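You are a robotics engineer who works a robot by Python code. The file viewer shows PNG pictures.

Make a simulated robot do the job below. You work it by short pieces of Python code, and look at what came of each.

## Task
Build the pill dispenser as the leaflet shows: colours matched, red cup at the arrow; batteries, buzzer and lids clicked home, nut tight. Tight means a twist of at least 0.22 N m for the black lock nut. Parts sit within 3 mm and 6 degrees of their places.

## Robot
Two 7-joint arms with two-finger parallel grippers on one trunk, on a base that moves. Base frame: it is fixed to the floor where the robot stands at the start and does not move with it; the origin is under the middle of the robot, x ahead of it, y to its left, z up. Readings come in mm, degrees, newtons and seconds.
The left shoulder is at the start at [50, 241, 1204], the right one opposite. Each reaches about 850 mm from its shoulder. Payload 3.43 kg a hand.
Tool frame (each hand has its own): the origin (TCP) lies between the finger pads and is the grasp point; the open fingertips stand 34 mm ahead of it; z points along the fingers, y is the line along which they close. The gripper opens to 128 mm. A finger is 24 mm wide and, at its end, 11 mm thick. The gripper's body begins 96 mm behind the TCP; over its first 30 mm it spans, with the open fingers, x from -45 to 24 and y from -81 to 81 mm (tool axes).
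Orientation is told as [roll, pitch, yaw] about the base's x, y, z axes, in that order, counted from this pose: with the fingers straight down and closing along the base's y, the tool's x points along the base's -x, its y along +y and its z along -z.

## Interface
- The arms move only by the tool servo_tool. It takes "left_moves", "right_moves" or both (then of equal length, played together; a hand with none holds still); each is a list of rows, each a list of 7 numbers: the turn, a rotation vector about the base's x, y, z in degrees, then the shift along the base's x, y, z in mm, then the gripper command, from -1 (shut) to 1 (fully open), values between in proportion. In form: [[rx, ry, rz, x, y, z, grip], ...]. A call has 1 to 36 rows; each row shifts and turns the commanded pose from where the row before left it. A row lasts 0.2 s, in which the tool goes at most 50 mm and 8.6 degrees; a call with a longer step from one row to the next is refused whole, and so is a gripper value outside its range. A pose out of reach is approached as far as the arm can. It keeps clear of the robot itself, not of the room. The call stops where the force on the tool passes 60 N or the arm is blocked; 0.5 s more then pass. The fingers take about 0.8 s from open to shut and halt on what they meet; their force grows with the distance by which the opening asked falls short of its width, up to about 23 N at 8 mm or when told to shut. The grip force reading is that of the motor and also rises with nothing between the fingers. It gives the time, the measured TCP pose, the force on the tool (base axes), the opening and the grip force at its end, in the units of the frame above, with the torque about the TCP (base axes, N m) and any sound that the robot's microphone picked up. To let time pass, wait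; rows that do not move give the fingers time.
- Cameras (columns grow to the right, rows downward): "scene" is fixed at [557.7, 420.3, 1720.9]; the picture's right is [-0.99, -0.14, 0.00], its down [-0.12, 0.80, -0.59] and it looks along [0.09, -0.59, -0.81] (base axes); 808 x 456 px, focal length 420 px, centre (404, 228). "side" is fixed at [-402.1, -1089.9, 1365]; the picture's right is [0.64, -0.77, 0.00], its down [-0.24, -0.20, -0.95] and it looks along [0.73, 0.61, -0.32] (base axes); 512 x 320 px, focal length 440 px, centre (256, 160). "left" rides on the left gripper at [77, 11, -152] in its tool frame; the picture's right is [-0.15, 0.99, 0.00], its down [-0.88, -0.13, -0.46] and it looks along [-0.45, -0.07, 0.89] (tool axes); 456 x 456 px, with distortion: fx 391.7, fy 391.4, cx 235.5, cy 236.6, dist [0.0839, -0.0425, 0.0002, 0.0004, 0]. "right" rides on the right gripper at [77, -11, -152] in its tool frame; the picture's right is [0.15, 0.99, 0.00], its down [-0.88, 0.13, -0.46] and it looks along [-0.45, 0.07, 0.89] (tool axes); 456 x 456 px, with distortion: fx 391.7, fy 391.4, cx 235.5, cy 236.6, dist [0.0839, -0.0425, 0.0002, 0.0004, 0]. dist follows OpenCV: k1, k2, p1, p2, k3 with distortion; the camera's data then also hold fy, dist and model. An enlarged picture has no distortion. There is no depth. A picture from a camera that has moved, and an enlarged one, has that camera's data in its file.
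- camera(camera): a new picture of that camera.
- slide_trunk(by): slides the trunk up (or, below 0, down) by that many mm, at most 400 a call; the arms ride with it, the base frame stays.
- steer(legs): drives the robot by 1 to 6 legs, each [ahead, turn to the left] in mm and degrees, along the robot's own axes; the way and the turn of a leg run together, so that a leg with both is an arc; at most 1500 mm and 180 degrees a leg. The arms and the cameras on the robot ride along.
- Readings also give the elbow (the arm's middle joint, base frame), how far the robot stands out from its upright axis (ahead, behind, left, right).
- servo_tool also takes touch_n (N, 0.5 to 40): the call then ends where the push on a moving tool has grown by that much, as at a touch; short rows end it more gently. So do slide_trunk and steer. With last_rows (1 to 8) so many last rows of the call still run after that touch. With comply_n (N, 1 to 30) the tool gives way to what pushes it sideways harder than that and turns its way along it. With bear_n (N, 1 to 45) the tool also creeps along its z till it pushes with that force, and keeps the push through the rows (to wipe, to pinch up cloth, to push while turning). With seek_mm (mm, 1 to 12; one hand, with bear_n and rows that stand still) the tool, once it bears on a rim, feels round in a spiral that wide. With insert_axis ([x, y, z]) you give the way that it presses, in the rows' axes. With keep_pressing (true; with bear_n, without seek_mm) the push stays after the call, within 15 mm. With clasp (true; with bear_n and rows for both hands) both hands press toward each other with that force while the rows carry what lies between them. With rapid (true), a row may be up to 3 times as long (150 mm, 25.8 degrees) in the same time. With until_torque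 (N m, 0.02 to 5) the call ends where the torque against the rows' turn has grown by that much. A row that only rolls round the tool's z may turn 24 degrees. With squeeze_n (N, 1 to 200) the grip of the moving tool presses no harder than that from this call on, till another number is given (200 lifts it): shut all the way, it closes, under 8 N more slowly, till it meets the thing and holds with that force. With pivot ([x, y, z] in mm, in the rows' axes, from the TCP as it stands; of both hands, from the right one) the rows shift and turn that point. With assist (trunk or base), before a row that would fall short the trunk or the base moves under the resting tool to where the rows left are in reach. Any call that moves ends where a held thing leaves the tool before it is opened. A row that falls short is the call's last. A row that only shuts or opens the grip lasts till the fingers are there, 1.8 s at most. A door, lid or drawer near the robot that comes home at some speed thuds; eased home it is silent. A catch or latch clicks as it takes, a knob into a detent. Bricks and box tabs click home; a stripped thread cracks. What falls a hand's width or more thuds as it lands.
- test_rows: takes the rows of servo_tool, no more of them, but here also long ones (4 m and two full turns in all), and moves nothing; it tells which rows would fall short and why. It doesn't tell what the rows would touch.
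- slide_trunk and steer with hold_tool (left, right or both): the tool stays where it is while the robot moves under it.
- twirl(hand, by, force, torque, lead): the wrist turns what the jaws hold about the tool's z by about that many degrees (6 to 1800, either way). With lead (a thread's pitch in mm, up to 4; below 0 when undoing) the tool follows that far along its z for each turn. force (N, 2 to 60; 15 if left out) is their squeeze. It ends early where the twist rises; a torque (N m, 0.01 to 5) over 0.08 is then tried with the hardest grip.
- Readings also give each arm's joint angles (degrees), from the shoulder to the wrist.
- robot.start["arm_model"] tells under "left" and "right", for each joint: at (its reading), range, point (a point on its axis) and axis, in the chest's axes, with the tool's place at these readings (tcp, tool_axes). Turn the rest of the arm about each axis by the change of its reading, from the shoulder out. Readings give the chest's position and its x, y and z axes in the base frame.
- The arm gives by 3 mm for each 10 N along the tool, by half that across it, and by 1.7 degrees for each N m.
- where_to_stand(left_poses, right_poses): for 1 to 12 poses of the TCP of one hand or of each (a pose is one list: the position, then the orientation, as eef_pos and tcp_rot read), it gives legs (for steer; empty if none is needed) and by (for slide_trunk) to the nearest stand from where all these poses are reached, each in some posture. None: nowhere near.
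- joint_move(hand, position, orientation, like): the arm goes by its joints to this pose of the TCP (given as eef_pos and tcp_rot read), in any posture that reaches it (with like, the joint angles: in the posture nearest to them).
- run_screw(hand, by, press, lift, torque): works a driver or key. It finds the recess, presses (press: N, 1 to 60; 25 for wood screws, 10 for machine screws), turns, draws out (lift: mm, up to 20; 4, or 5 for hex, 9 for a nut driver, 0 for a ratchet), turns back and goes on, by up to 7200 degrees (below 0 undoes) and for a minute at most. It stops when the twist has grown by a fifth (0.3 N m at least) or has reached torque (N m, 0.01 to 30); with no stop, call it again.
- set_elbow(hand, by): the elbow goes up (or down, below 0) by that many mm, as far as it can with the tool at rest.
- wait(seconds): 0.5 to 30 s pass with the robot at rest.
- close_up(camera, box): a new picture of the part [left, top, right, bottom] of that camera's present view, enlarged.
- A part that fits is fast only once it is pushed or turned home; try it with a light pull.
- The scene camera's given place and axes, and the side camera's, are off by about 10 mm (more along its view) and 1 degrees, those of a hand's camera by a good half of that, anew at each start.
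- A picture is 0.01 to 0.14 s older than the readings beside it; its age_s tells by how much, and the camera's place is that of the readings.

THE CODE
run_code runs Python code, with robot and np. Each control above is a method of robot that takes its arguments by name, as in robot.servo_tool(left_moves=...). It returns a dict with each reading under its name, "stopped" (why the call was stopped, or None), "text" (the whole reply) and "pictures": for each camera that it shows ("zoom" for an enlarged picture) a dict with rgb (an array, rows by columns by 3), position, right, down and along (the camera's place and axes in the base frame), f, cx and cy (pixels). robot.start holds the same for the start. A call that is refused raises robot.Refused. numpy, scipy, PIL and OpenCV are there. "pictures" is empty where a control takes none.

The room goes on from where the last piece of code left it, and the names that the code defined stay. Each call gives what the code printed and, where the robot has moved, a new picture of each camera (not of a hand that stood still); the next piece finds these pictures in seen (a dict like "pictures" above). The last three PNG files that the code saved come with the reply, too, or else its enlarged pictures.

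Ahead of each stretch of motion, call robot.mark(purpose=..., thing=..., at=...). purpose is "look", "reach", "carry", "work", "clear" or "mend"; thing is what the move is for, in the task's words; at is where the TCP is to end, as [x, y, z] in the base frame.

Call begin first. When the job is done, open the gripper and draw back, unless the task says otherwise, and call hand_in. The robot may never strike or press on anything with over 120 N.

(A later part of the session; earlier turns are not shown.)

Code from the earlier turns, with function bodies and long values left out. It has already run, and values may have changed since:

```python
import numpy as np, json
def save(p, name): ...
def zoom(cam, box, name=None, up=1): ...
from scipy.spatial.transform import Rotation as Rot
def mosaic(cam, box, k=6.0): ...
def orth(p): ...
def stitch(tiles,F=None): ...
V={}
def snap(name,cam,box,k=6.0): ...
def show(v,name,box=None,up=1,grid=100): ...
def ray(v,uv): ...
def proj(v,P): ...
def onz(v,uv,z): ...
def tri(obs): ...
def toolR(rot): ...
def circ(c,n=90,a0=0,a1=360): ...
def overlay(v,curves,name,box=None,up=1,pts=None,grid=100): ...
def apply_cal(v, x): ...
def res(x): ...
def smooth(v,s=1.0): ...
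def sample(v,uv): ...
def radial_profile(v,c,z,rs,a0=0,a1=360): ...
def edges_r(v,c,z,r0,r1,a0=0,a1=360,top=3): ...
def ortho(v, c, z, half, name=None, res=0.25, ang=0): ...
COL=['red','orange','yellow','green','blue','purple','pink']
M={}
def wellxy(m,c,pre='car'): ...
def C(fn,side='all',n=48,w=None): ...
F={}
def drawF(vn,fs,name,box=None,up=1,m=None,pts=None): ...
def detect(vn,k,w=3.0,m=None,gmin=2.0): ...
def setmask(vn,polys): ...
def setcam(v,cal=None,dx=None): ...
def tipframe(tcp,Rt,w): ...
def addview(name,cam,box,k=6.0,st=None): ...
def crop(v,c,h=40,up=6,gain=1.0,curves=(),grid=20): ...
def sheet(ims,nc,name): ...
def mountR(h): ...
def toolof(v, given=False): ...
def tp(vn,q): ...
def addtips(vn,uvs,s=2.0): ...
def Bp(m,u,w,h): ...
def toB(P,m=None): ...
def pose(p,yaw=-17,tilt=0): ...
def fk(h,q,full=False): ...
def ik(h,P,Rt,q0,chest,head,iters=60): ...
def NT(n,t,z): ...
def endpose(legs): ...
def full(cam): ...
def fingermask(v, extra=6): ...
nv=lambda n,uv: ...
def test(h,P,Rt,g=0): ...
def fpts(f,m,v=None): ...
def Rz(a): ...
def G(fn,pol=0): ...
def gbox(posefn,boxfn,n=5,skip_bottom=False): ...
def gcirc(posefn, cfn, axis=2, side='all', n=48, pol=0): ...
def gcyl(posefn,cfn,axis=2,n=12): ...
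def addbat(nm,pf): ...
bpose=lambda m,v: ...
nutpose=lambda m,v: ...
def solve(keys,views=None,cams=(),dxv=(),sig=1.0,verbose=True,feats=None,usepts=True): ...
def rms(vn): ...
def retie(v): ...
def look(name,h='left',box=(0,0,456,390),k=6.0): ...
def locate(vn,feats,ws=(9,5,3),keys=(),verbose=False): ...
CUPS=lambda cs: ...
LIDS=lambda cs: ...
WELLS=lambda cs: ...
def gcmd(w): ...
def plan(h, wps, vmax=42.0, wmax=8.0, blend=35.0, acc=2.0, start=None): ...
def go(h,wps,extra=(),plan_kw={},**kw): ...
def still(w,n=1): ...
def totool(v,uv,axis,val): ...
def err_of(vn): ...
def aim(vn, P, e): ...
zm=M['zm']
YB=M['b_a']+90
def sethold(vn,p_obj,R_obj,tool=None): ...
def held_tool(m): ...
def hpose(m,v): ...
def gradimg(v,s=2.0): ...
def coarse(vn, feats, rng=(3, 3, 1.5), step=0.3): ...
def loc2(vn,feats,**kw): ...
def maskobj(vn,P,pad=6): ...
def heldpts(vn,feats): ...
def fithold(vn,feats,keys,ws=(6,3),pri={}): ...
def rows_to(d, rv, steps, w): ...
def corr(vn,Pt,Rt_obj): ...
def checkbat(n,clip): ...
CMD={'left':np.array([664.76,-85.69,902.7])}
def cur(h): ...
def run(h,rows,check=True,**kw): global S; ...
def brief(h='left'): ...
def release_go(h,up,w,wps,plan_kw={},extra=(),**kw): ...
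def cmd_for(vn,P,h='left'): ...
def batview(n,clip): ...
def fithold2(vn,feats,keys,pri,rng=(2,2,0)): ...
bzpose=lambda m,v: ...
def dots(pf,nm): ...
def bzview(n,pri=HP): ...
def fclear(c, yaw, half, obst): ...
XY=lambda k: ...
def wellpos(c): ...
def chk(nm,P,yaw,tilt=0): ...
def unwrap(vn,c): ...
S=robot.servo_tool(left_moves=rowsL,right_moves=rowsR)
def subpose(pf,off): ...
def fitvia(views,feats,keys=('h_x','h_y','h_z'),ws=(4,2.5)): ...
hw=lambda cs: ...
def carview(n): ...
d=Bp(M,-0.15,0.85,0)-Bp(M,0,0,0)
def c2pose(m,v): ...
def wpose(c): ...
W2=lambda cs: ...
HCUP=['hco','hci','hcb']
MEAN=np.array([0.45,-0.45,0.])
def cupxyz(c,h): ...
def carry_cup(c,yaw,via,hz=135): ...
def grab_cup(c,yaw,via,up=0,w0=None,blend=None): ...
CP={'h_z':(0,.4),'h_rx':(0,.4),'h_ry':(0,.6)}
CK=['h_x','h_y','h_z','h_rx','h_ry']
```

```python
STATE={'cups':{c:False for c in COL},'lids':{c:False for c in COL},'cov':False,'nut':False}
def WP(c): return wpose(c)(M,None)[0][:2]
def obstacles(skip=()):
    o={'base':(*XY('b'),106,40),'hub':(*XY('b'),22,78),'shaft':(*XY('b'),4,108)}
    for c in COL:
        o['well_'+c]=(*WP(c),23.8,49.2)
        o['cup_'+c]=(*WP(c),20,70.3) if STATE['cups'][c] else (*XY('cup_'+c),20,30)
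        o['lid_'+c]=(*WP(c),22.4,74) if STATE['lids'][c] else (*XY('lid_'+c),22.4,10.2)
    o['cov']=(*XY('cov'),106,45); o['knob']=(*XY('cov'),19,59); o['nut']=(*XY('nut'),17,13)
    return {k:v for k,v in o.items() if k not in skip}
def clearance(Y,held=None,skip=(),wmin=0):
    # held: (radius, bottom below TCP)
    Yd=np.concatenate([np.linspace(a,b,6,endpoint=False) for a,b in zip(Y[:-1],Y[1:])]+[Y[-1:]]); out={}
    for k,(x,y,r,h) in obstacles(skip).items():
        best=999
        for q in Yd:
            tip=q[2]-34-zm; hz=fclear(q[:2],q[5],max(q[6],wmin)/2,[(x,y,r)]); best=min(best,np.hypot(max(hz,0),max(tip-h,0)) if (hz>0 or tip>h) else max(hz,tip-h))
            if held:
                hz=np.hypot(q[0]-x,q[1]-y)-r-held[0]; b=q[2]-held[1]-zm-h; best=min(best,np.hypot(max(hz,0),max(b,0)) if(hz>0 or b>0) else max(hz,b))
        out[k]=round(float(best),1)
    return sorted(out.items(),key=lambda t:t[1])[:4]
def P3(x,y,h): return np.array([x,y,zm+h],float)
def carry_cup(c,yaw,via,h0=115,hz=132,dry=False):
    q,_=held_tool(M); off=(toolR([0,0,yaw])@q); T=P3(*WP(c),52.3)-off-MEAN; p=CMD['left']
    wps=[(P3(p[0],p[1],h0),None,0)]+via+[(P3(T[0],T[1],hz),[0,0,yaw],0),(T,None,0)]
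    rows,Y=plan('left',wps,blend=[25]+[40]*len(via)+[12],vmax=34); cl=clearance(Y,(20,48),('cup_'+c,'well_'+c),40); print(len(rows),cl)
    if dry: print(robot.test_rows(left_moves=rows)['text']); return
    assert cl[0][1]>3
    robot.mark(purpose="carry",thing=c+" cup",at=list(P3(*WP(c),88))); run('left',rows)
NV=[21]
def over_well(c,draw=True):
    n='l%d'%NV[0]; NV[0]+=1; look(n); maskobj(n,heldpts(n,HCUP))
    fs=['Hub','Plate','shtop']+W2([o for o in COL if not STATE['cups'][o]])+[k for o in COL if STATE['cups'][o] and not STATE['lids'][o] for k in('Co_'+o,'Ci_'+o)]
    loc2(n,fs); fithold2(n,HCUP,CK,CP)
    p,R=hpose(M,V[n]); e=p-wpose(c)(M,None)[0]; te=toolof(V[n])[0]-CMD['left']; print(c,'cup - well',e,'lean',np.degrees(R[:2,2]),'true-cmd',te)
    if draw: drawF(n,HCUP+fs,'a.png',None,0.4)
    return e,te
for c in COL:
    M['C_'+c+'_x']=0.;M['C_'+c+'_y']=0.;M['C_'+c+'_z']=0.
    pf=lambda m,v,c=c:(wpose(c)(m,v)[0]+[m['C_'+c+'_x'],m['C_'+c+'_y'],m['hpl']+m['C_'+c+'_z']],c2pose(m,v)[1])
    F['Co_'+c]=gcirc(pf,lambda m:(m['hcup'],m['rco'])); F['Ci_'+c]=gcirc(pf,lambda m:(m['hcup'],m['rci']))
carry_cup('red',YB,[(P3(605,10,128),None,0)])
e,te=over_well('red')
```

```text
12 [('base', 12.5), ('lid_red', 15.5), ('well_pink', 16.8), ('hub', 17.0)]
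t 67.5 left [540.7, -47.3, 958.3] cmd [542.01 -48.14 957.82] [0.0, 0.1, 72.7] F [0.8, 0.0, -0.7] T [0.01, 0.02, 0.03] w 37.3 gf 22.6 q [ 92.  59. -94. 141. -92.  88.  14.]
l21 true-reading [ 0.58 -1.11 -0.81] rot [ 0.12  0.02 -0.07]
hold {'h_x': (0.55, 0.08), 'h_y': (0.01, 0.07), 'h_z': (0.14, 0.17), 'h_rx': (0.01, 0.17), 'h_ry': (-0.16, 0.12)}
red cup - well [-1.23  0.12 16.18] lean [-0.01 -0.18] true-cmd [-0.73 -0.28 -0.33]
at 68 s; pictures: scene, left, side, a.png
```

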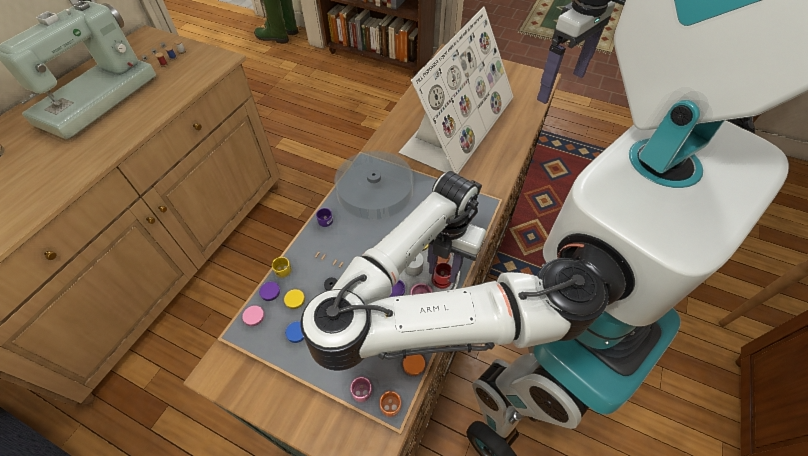

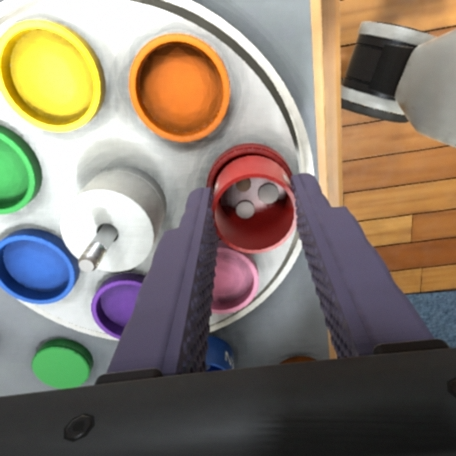

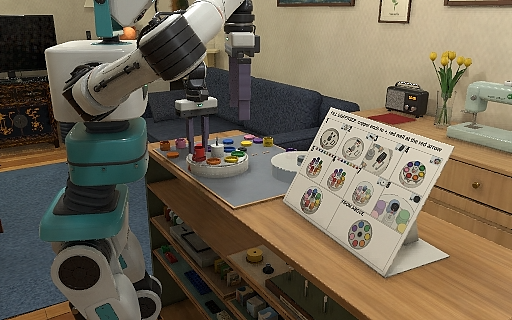

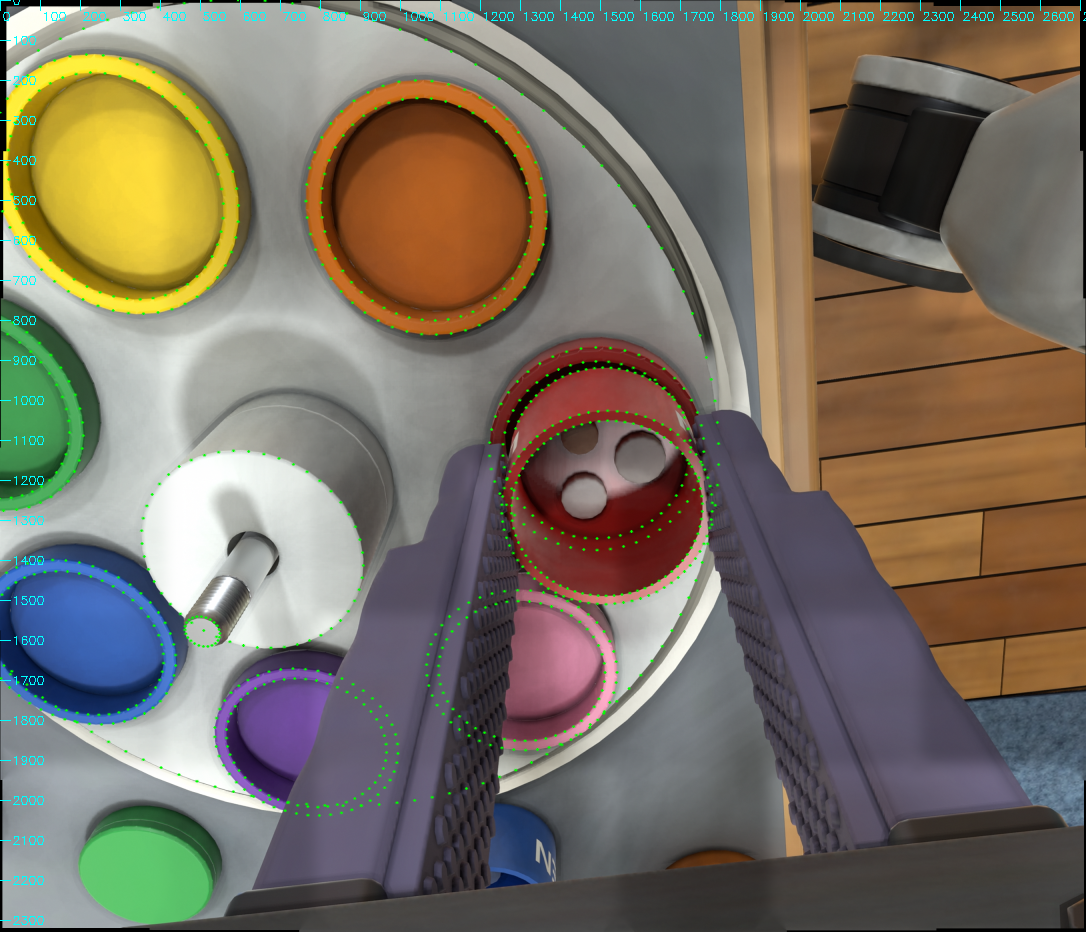

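```python
def set_cup(c,e,te,k=0.3):
    d=-e+k*(te-MEAN); dz=e[2]-M['hpl']
    run('left',rows_to(d,[0,0,0],[(0.8,-0.4),(0.2,-1.3),(0,-2),(0,-2.5),(0,-2.5),(0,-(dz-8.7)*0.6),(0,-(dz-8.7)*0.4),(0,-1.2)],0),touch_n=3)
    return over_well(c)
e,te=set_cup('red',e,te)
```

```text
t 69.6 left [542.6, -48.9, 945.2] cmd [542.89 -48.21 944.61] [-0.1, 0.0, 72.5] F [-0.3, 0.0, 1.1] T [0.0, -0.03, -0.01] w 37.3 gf 23.1 q [ 90.  59. -95. 140. -95.  86.  13.]
l22 true-reading [-0.13 -0.04 -0.27] rot [0.06 0.12 0.01]
hold {'h_x': (0.76, 0.17), 'h_y': (0.02, 0.11), 'h_z': (-0.04, 0.22), 'h_rx': (-0.02, 0.22), 'h_ry': (0.09, 0.21)}
red cup - well [-0.1  -0.6   3.79] lean [0.07 0.05] true-cmd [-0.42 -0.73  0.33]
at 70 s; pictures: scene, left, side, a.png
```

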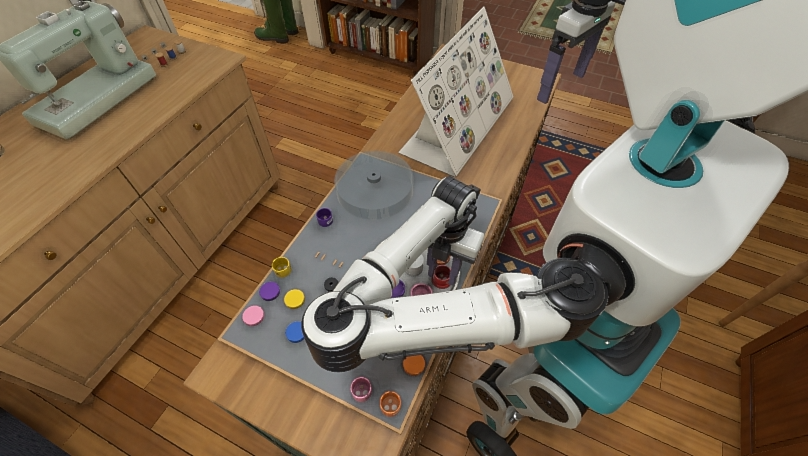

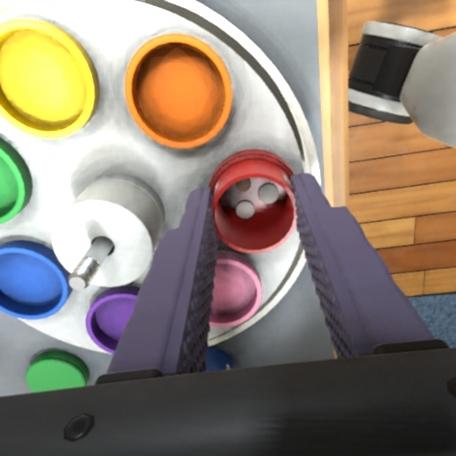

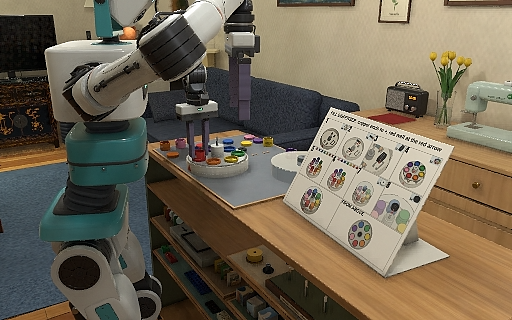

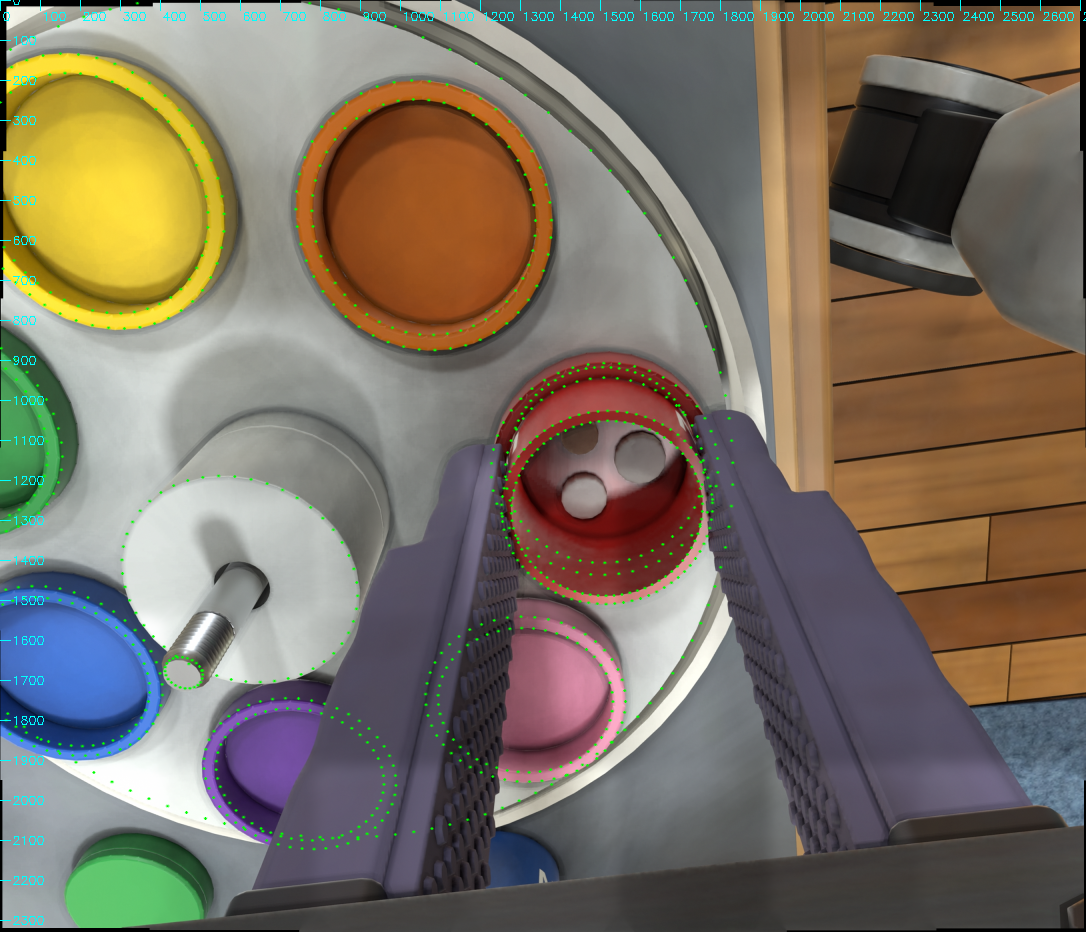

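```python
import itertools
STATE['cups']['red']=True
ys=np.arange(-20,101,5)
def best_seq(kind,start_yaw,rest,done0,dyaw={}):
    r=20 if kind=='cup' else 22.4; res=[]
    from functools import lru_cache
    @lru_cache(None)
    def cl(c,done):
        if kind=='cup': ob1=[(*XY('cup_'+o),20) for o in COL if o!=c and o not in done]+[(*XY('b'),106),(*XY('cov'),106)]; ob2=[(*WP(o),20) for o in done]
        else: ob1=[(*XY('lid_'+o),22.4) for o in COL if o!=c and o not in done]+[(*XY('b'),106),(*XY('nut'),17)]; ob2=[(*WP(o),22.4 if o in done else 20) for o in COL if o!=c]
        ob2=ob2+[(*XY('b'),22)]
        return np.array([min(fclear(XY(kind+'_'+c),y-dyaw.get(c,0),r+5.5,ob1),fclear(WP(c),y,r+3,ob2)) for y in ys])
    for perm in itertools.permutations(rest):
        cost=np.abs(ys-start_yaw)*0.; back=[]; done=frozenset(done0); prev=None
        for c in perm:
            pen=np.maximum(10-cl(c,done),0)**2*3; pk=ys-dyaw.get(c,0)
            if prev is None: cost=np.abs(pk-start_yaw)+pen; back.append(None)
            else:
                Tm=cost[None,:]+np.abs(pk[:,None]-ys[None,:]); back.append(Tm.argmin(1)); cost=Tm.min(1)+pen
            prev=c; done=done|{c}
        j=cost.argmin(); js=[j]
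        for b in back[:0:-1]: js.append(b[js[-1]])
        js=js[::-1]; done=frozenset(done0); o=[]
        for c,j2 in zip(perm,js): o.append((c,int(ys[j2]),int(cl(c,done)[j2]))); done=done|{c}
        res.append((round(float(cost.min())),o))
    res.sort(key=lambda t:t[0]); return res[:4]
for r in best_seq('cup',73,COL[1:],['red'],{'yellow':-65}): print(r)
```

```text
(62, [('orange', 70, 7), ('yellow', -5, 13), ('blue', -5, 12), ('purple', -5, 9), ('green', 25, 10), ('pink', 25, 13)])
(62, [('orange', 70, 7), ('yellow', -5, 13), ('blue', -5, 12), ('purple', -5, 9), ('pink', 0, 11), ('green', 25, 10)])
(62, [('orange', 70, 7), ('yellow', 0, 13), ('blue', 0, 11), ('pink', 0, 11), ('purple', -5, 9), ('green', 25, 10)])
(62, [('orange', 70, 7), ('yellow', -5, 13), ('purple', -5, 12), ('blue', -5, 9), ('green', 25, 10), ('pink', 25, 13)])
at 70 s; pictures: none, as the robot has not moved
```

```python
def grab_cup(c,yaw,via,h0=122,w0=47,up=0,dry=False):
    G=cupxyz(c,48); p,R=cur('left'); y0=S['left_tcp_rot'][2]
    wps=[(P3(p[0],p[1],h0),[0,0,y0],w0)]+via+[(cupxyz(c,100)-MEAN,[0,0,yaw],51),(G-MEAN,None,51)]
    rows,Y=plan('left',wps,start=(p+[0,0,up],R,w0),blend=[16]+[40]*len(via)+[24],vmax=42); cl=clearance(Y); print(len(rows),cl)
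    rows=([[0,0,0,0,0,up,-1]] if up else [])+still(w0)+rows+still(0)
    if dry: print(robot.test_rows(left_moves=rows)['text']); return
    assert cl[0][1]>2
    robot.mark(purpose="reach",thing=c+" cup",at=list(G)); run('left',rows)
    assert 36<S['left_grip_width']<41, S['left_grip_width']
    sethold(None,cupxyz(c,0),np.eye(3),tool=(G,toolR([0,0,yaw])))
grab_cup('orange',70,[(P3(590,-10,124),None,49),(P3(640,110,112),None,51)])
carry_cup('orange',70,[(P3(640,110,120),None,0),(P3(545,-52,135),None,0)],h0=105)
e,te=over_well('orange')
```

```text
12 [('cup_red', 2.4), ('well_red', 4.1), ('cup_orange', 4.9), ('cup_pink', 8.0)]
t 73.8 left [615.1, 224.2, 904.6] cmd [616.28 225.05 905.34] [0.1, 0.0, 70.0] F [0.0, -0.4, -0.2] T [-0.02, 0.03, 0.01] w 37.4 gf 23.1 q [  90.  126. -105.  137. -101.   80.  -59.]
held at [ 0.  0. 48.]
15 [('base', 12.3), ('cup_red', 13.4), ('cup_pink', 13.6), ('well_red', 16.7)]
t 77.2 left [550.9, -108.6, 958.5] cmd [ 551.   -108.63  957.64] [0.0, 0.0, 70.0] F [0.2, -0.4, -0.2] T [-0.03, 0.01, -0.01] w 37.4 gf 22.9 q [ 91.  47. -94. 130. -91.  87.  11.]
l23 true-reading [-0.43 -0.53 -0.94] rot [-0.03  0.08 -0.  ]
hold {'h_x': (-1.01, 0.08), 'h_y': (-0.06, 0.08), 'h_z': (-0.22, 0.17), 'h_rx': (0.21, 0.18), 'h_ry': (-0.16, 0.12)}
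orange cup - well [-0.65  0.86 16.57] lean [-0.17 -0.05] true-cmd [-0.53 -0.5  -0.08]
at 77 s; pictures: scene, left, side, a.png
```

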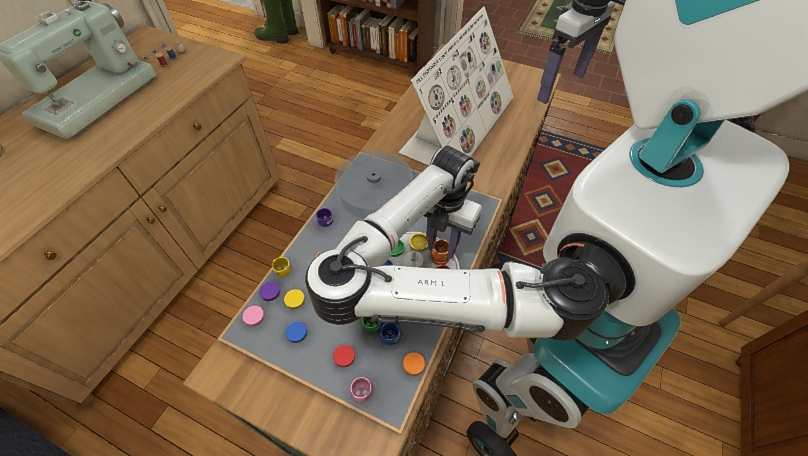

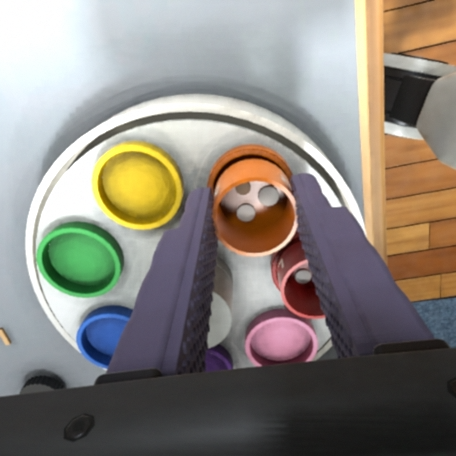

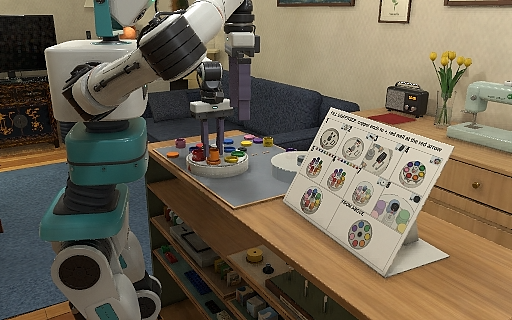

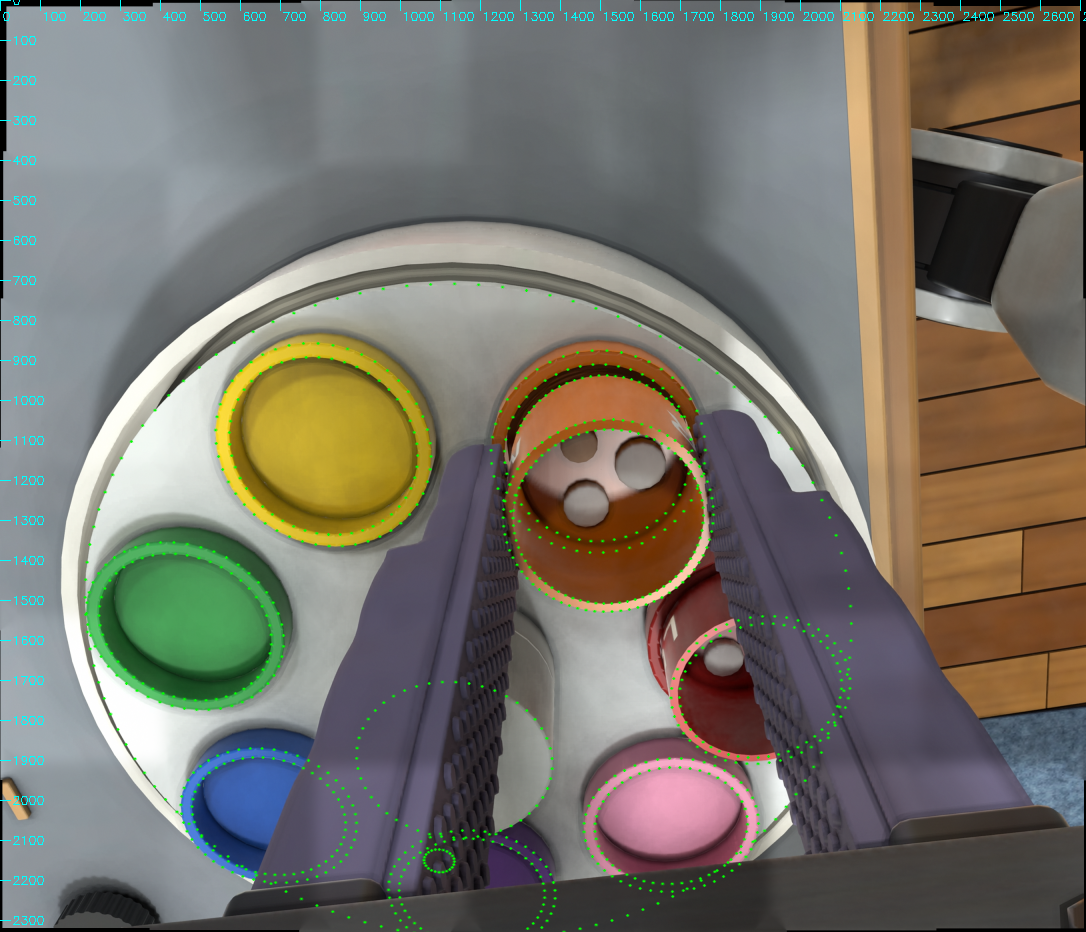

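```python
MEAN=np.array([-0.3,-0.5,0.])
e,te=set_cup('orange',e,te)
```

```text
t 79.1 left [551.5, -109.4, 944.8] cmd [ 551.58 -109.49  944.04] [0.0, 0.0, 70.0] F [0.3, -0.3, 1.1] T [0.04, 0.02, 0.03] w 37.4 gf 23.1 q [ 90.  47. -95. 129. -93.  86.  11.]
l24 true-reading [-0.13 -0.52 -0.22] rot [-0.04  0.17 -0.02]
hold {'h_x': (-1.1, 0.17), 'h_y': (-0.01, 0.08), 'h_z': (-0.16, 0.21), 'h_rx': (0.1, 0.19), 'h_ry': (-0.24, 0.21)}
orange cup - well [0.15 0.15 3.51] lean [ 0.   -0.15] true-cmd [-0.21 -0.43  0.54]
at 79 s; pictures: scene, left, side, a.png
```

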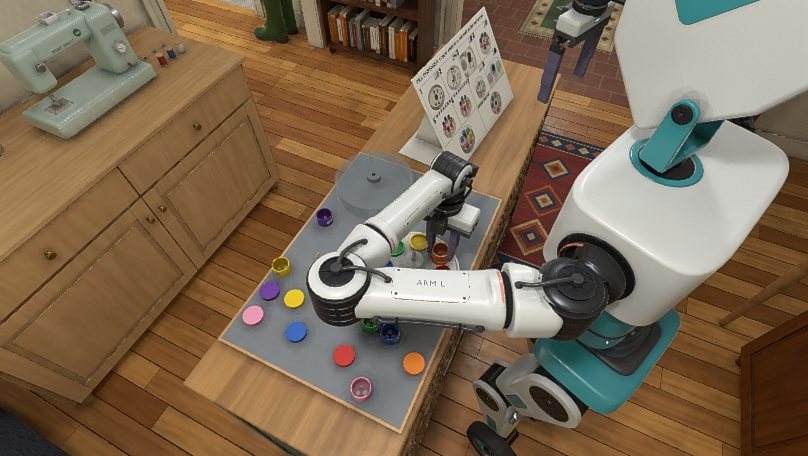

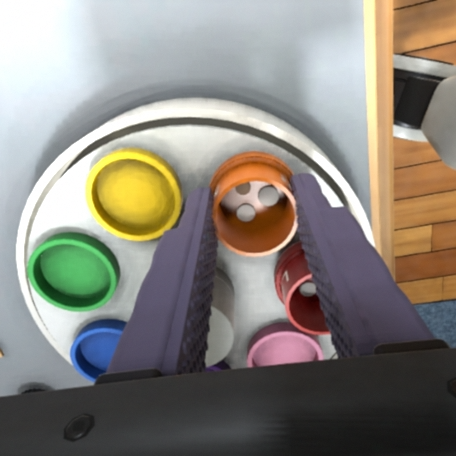

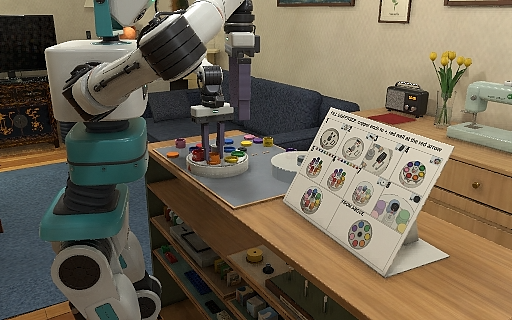

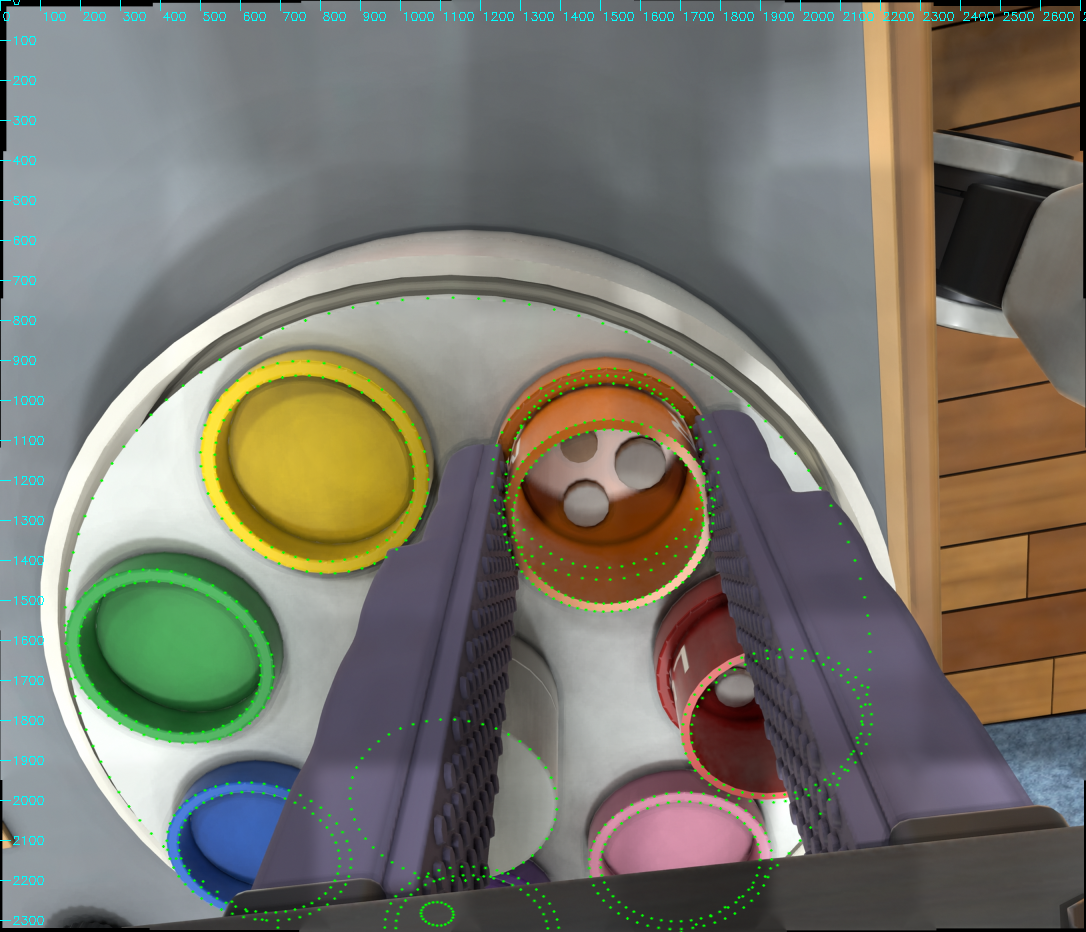

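```python
STATE['cups']['orange']=True
grab_cup('yellow',60,[(P3(610,-135,128),[0,0,68],49)],h0=126)
carry_cup('yellow',-5,[(P3(690,-135,128),[0,0,5],0)],h0=105,hz=128)
e,te=over_well('yellow')
```

```text
14 [('cup_orange', 2.3), ('well_orange', 3.5), ('well_yellow', 3.7), ('cup_yellow', 5.5)]
t 83.5 left [920.5, -42.9, 904.0] cmd [920.33 -43.18 905.34] [0.1, 0.0, 60.0] F [0.1, 0.1, 1.3] T [0.0, 0.02, -0.02] w 38.2 gf 23.3 q [ 85.  45. -92.  49. -89.  83. -77.]
held at [ 0.  0. 48.]
14 [('base', 12.3), ('hub', 16.4), ('well_green', 16.8), ('well_orange', 17.2)]
t 86.7 left [604.6, -138.9, 956.9] cmd [ 604.41 -138.86  957.64] [-0.2, -0.1, -5.0] F [-0.1, 0.0, 0.6] T [-0.04, -0.01, -0.01] w 38.2 gf 22.9 q [ 90.  46. -92. 118. -91.  88. -75.]
l25 true-reading [-1.09  0.72  1.08] rot [ 0.02  0.08 -0.22]
hold {'h_x': (0.83, 0.08), 'h_y': (-0.05, 0.08), 'h_z': (0.08, 0.17), 'h_rx': (0.23, 0.18), 'h_ry': (-0.11, 0.12)}
yellow cup - well [-1.43  1.06 16.63] lean [-0.09  0.42] true-cmd [-0.9   0.69  0.34]
at 87 s; pictures: scene, left, side, a.png
```

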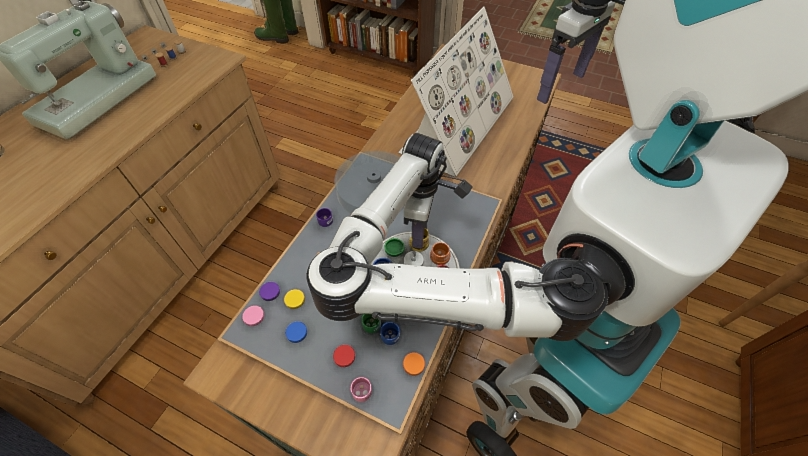

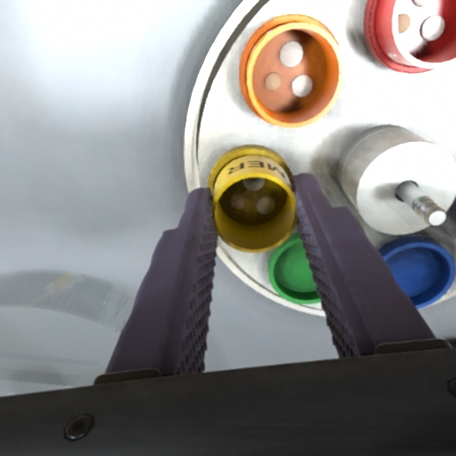

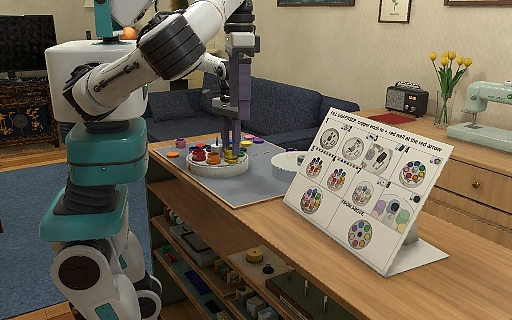

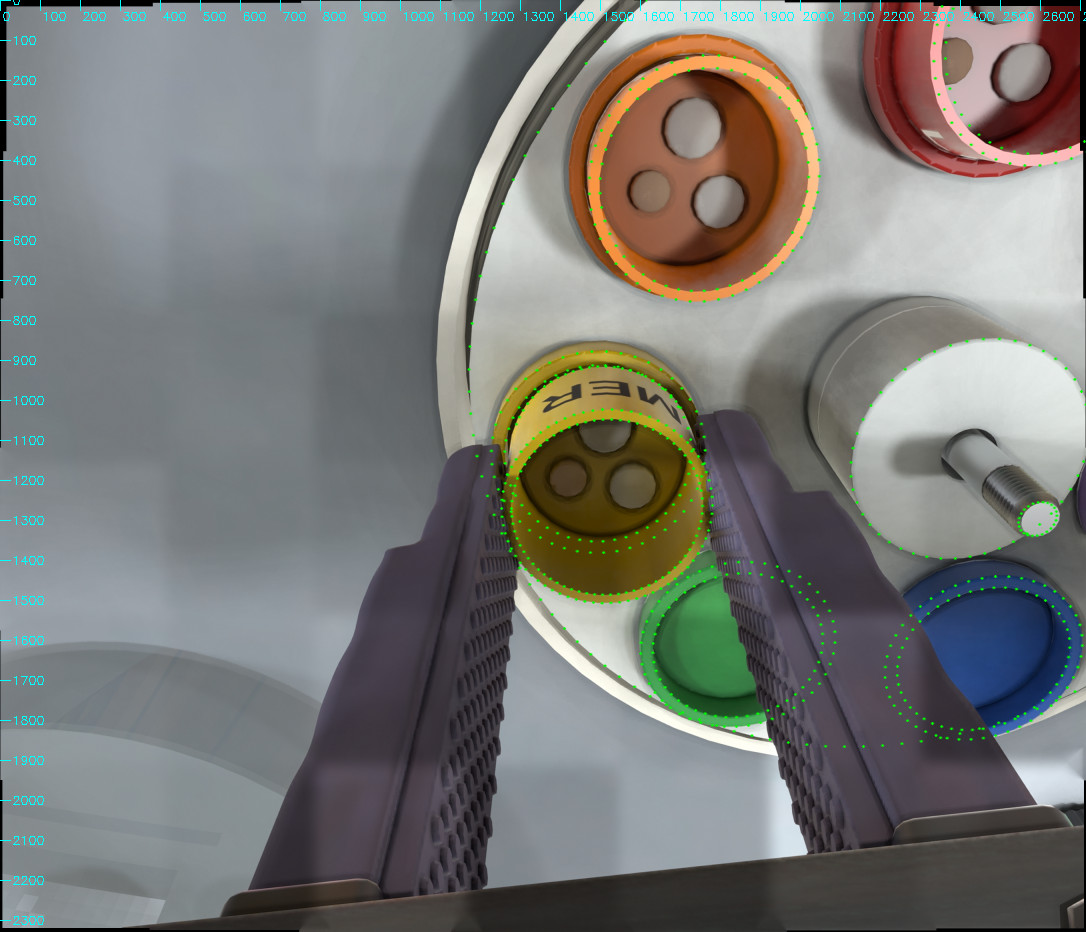

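```python
e,te=set_cup('yellow',e,te,k=0.15)
```

```text
t 88.6 left [605.4, -139.6, 944.2] cmd [ 605.75 -139.74  943.97] [-0.2, -0.1, -5.0] F [0.1, 0.5, 1.2] T [0.01, -0.01, 0.0] w 38.2 gf 22.6 q [ 89.  46. -93. 117. -92.  86. -75.]
l26 true-reading [0.31 1.09 0.79] rot [ 0.    0.02 -0.13]
hold {'h_x': (0.96, 0.12), 'h_y': (-0.06, 0.08), 'h_z': (-0.01, 0.19), 'h_rx': (0.22, 0.18), 'h_ry': (0.02, 0.16)}
yellow cup - well [0.69 0.71 3.73] lean [-0.02  0.42] true-cmd [-0.05  1.24  1.01]
at 89 s; pictures: scene, left, side, a.png
```

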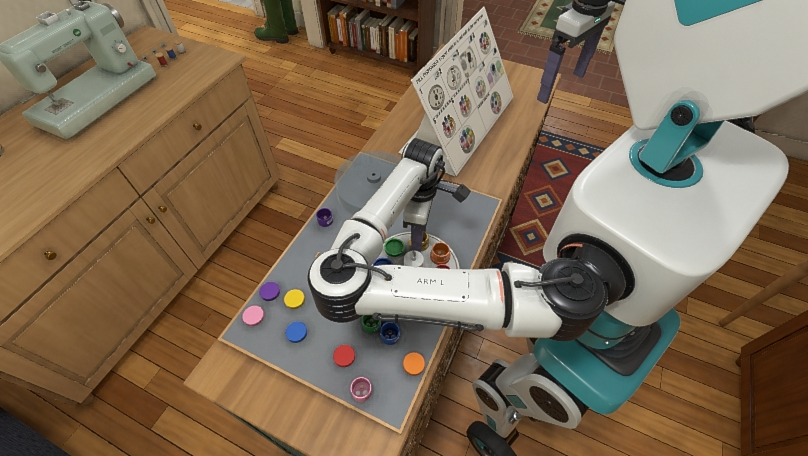

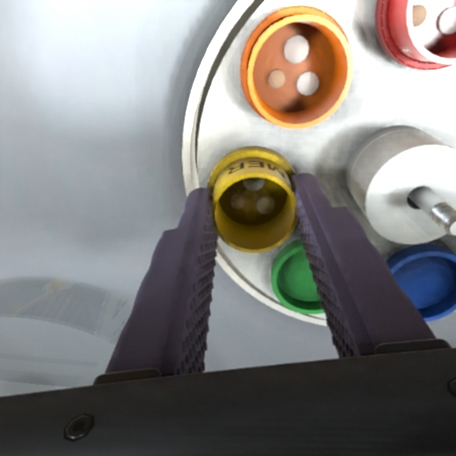

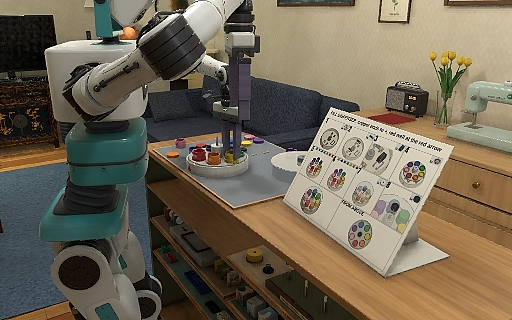

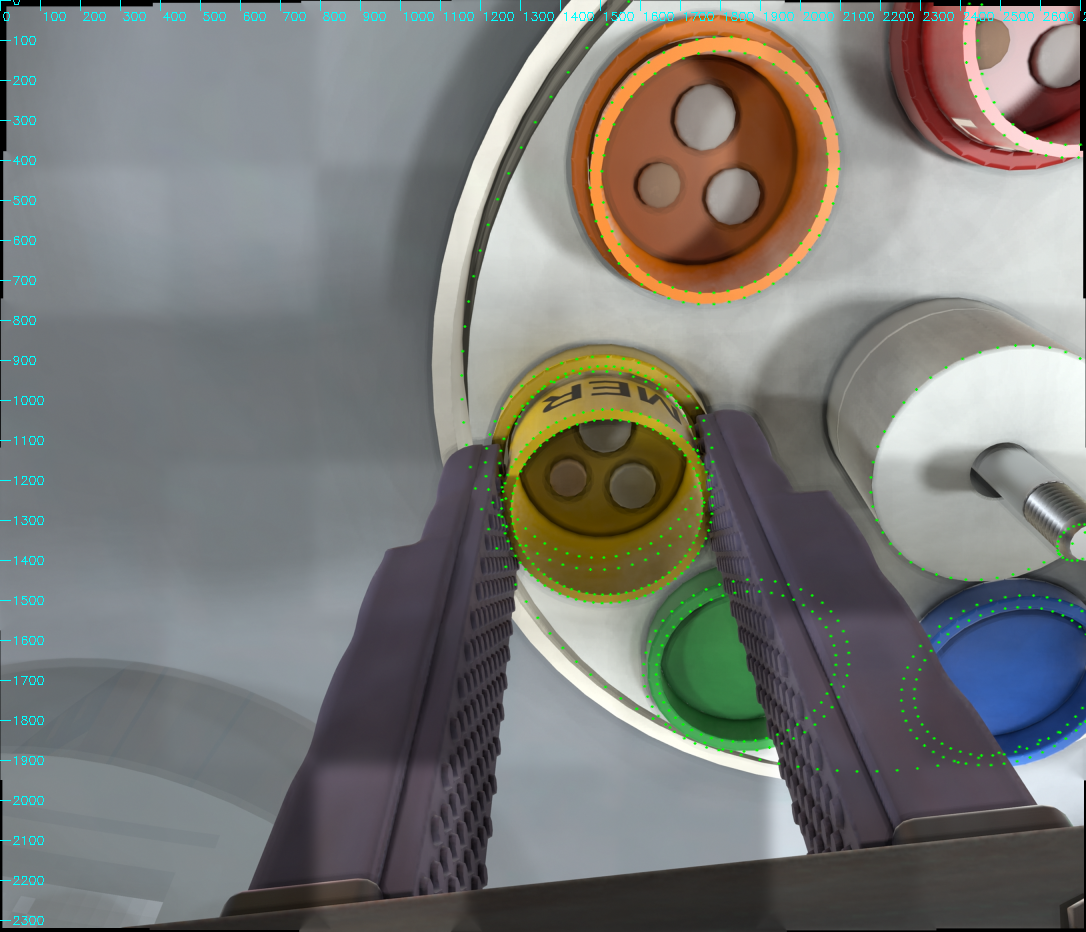

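```python
STATE['cups']['yellow']=True
MEAN=np.array([-0.3,0.3,0.])
grab_cup('purple',-5,[],h0=128)
def remeasure(tag,cams=('side','scene')):
    vs=[]
    if 'side' in cams: addview('s'+tag,'side',[175,125,265,185]); vs.append('s'+tag)
    if 'scene' in cams: addview('c'+tag,'scene',[350,225,480,320]); vs.append('c'+tag)
    return vs
carry_cup('purple',-5,[],h0=112,hz=128)
e,te=over_well('purple')
```

```text
11 [('cup_yellow', 3.2), ('well_yellow', 3.4), ('cup_purple', 5.2), ('base', 12.6)]
t 93.0 left [856.5, -203.2, 905.5] cmd [ 856.51 -203.16  905.34] [0.3, -0.3, -5.1] F [0.4, 0.4, -0.4] T [0.02, 0.0, -0.03] w 38.5 gf 23.0 q [  85.   24.  -92.   41.  -90.   84. -129.]
held at [ 0.  0. 48.]
13 [('base', 12.3), ('hub', 14.9), ('well_blue', 16.8), ('well_pink', 17.5)]
t 96.1 left [644.3, -9.8, 956.4] cmd [644.42  -9.17 957.64] [0.0, 0.4, -4.6] F [-0.4, -0.1, 0.4] T [0.01, -0.02, -0.01] w 38.5 gf 23.4 q [ 90.  74. -92. 128. -91.  88. -91.]
l27 true-reading [-0.17 -0.06  0.07] rot [-0.03 -0.05 -0.21]
hold {'h_x': (-0.06, 0.09), 'h_y': (-0.05, 0.08), 'h_z': (0.03, 0.18), 'h_rx': (0.2, 0.18), 'h_ry': (0.04, 0.13)}
purple cup - well [-0.22 -1.04 15.23] lean [0.41 0.19] true-cmd [-0.29 -0.69 -1.17]
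at 96 s; pictures: scene, left, side, a.png
```

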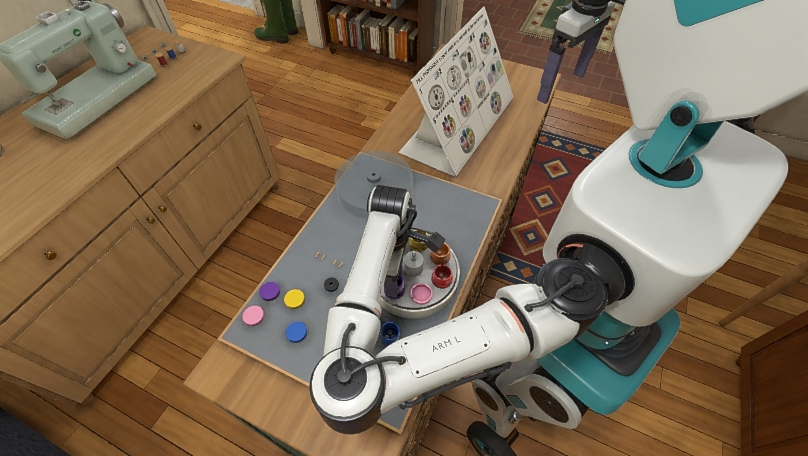

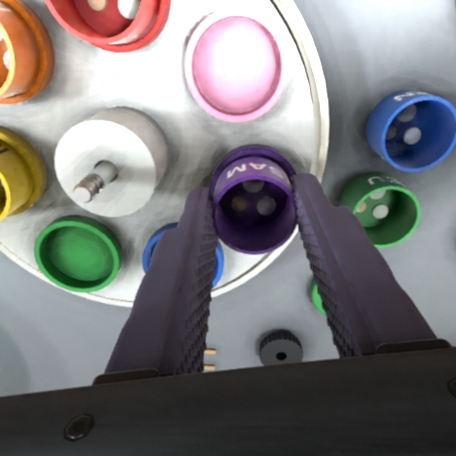

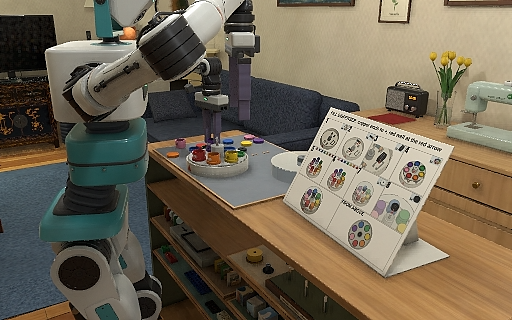

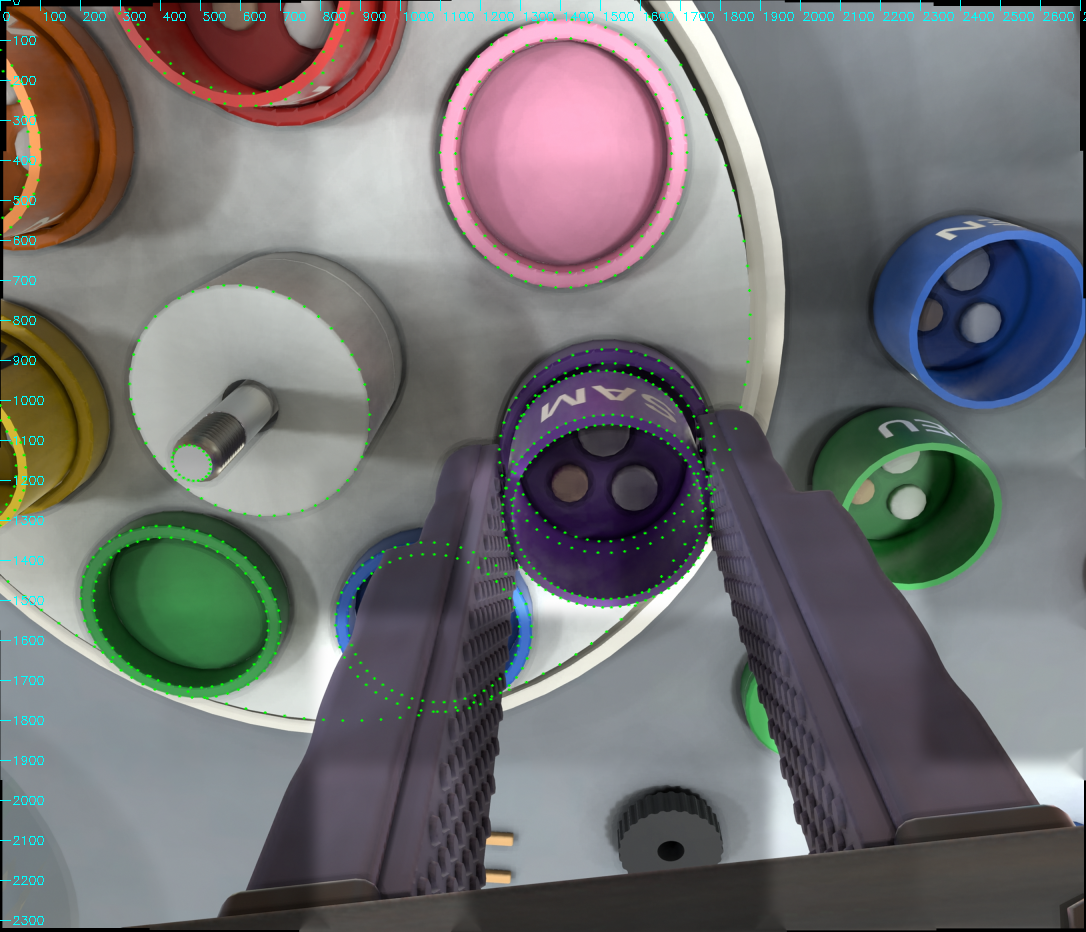

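```python
CMDR={'left':toolR([0.0,0.3,-4.7])}
def cur(h): return (CMD[h].copy() if h in CMD else np.array(S[h+'_eef_pos'],float)),(CMDR[h].copy() if h in CMDR else toolR(S[h+'_tcp_rot']))
_run=run
def run(h,rows,check=True,**kw):
    R=cur(h)[1]; _run(h,rows,check,**kw)
    for r in rows: R=Rot.from_rotvec(r[:3],degrees=True).as_matrix()@R
    CMDR[h]=R if (not S['stopped'] or 'on the row' in S['stopped']) else toolR(S[h+'_tcp_rot'])
    return S
MEAN=np.array([-0.2,-0.1,0.])
e,te=set_cup('purple',e,te,k=0.25)
assert e[2]<4.8 and np.hypot(*e[:2])<1.3
STATE['cups']['purple']=True
grab_cup('blue',-5,[],h0=128)
carry_cup('blue',-5,[(P3(690,10,132),None,0)],h0=125,hz=130)
e,te=over_well('blue')
```

```text
t 97.9 left [643.7, -8.5, 945.2] cmd [644.62  -8.27 945.37] [-0.1, 0.3, -4.6] F [-0.9, 0.4, 1.1] T [0.02, 0.01, -0.02] w 38.5 gf 23.1 q [ 89.  74. -93. 128. -93.  87. -91.]
l28 true-reading [ 0.99 -0.13 -0.09] rot [ 0.12 -0.03 -0.19]
hold {'h_x': (0.12, 0.14), 'h_y': (-0.02, 0.08), 'h_z': (-0.14, 0.21), 'h_rx': (0.13, 0.18), 'h_ry': (0.24, 0.19)}
purple cup - well [0.22 0.27 4.04] lean [0.52 0.07] true-cmd [ 0.07 -0.36 -0.26]
7 [('cup_purple', 2.4), ('well_purple', 4.8), ('cup_blue', 5.4), ('well_blue', 7.1)]
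t 101.4 left [640.1, 83.5, 904.6] cmd [639.99  83.39 905.34] [-0.1, -0.3, -5.1] F [0.1, 0.1, 0.0] T [0.01, 0.0, -0.01] w 37.8 gf 23.4 q [  82.   93.  -96.  135. -100.   79. -104.]
held at [ 0.  0. 48.]
10 [('cup_green', 9.2), ('cup_purple', 11.1), ('base', 12.3), ('well_purple', 17.3)]
t 103.8 left [679.3, -59.5, 956.2] cmd [678.62 -58.9  957.64] [-0.1, -0.3, -5.1] F [-0.4, -0.3, 0.2] T [-0.04, 0.03, 0.02] w 37.8 gf 23.1 q [ 90.  64. -92. 117. -91.  88. -93.]
l29 true-reading [-0.45  0.2  -0.6 ] rot [-0.06  0.05 -0.17]
hold {'h_x': (-0.12, 0.08), 'h_y': (0.02, 0.08), 'h_z': (-0.08, 0.18), 'h_rx': (0.01, 0.18), 'h_ry': (-0.04, 0.12)}
blue cup - well [ 0.76 -0.45 14.42] lean [-0.28  0.2 ] true-cmd [ 0.23 -0.4  -2.04]
at 104 s; pictures: scene, left, side, a.png
```

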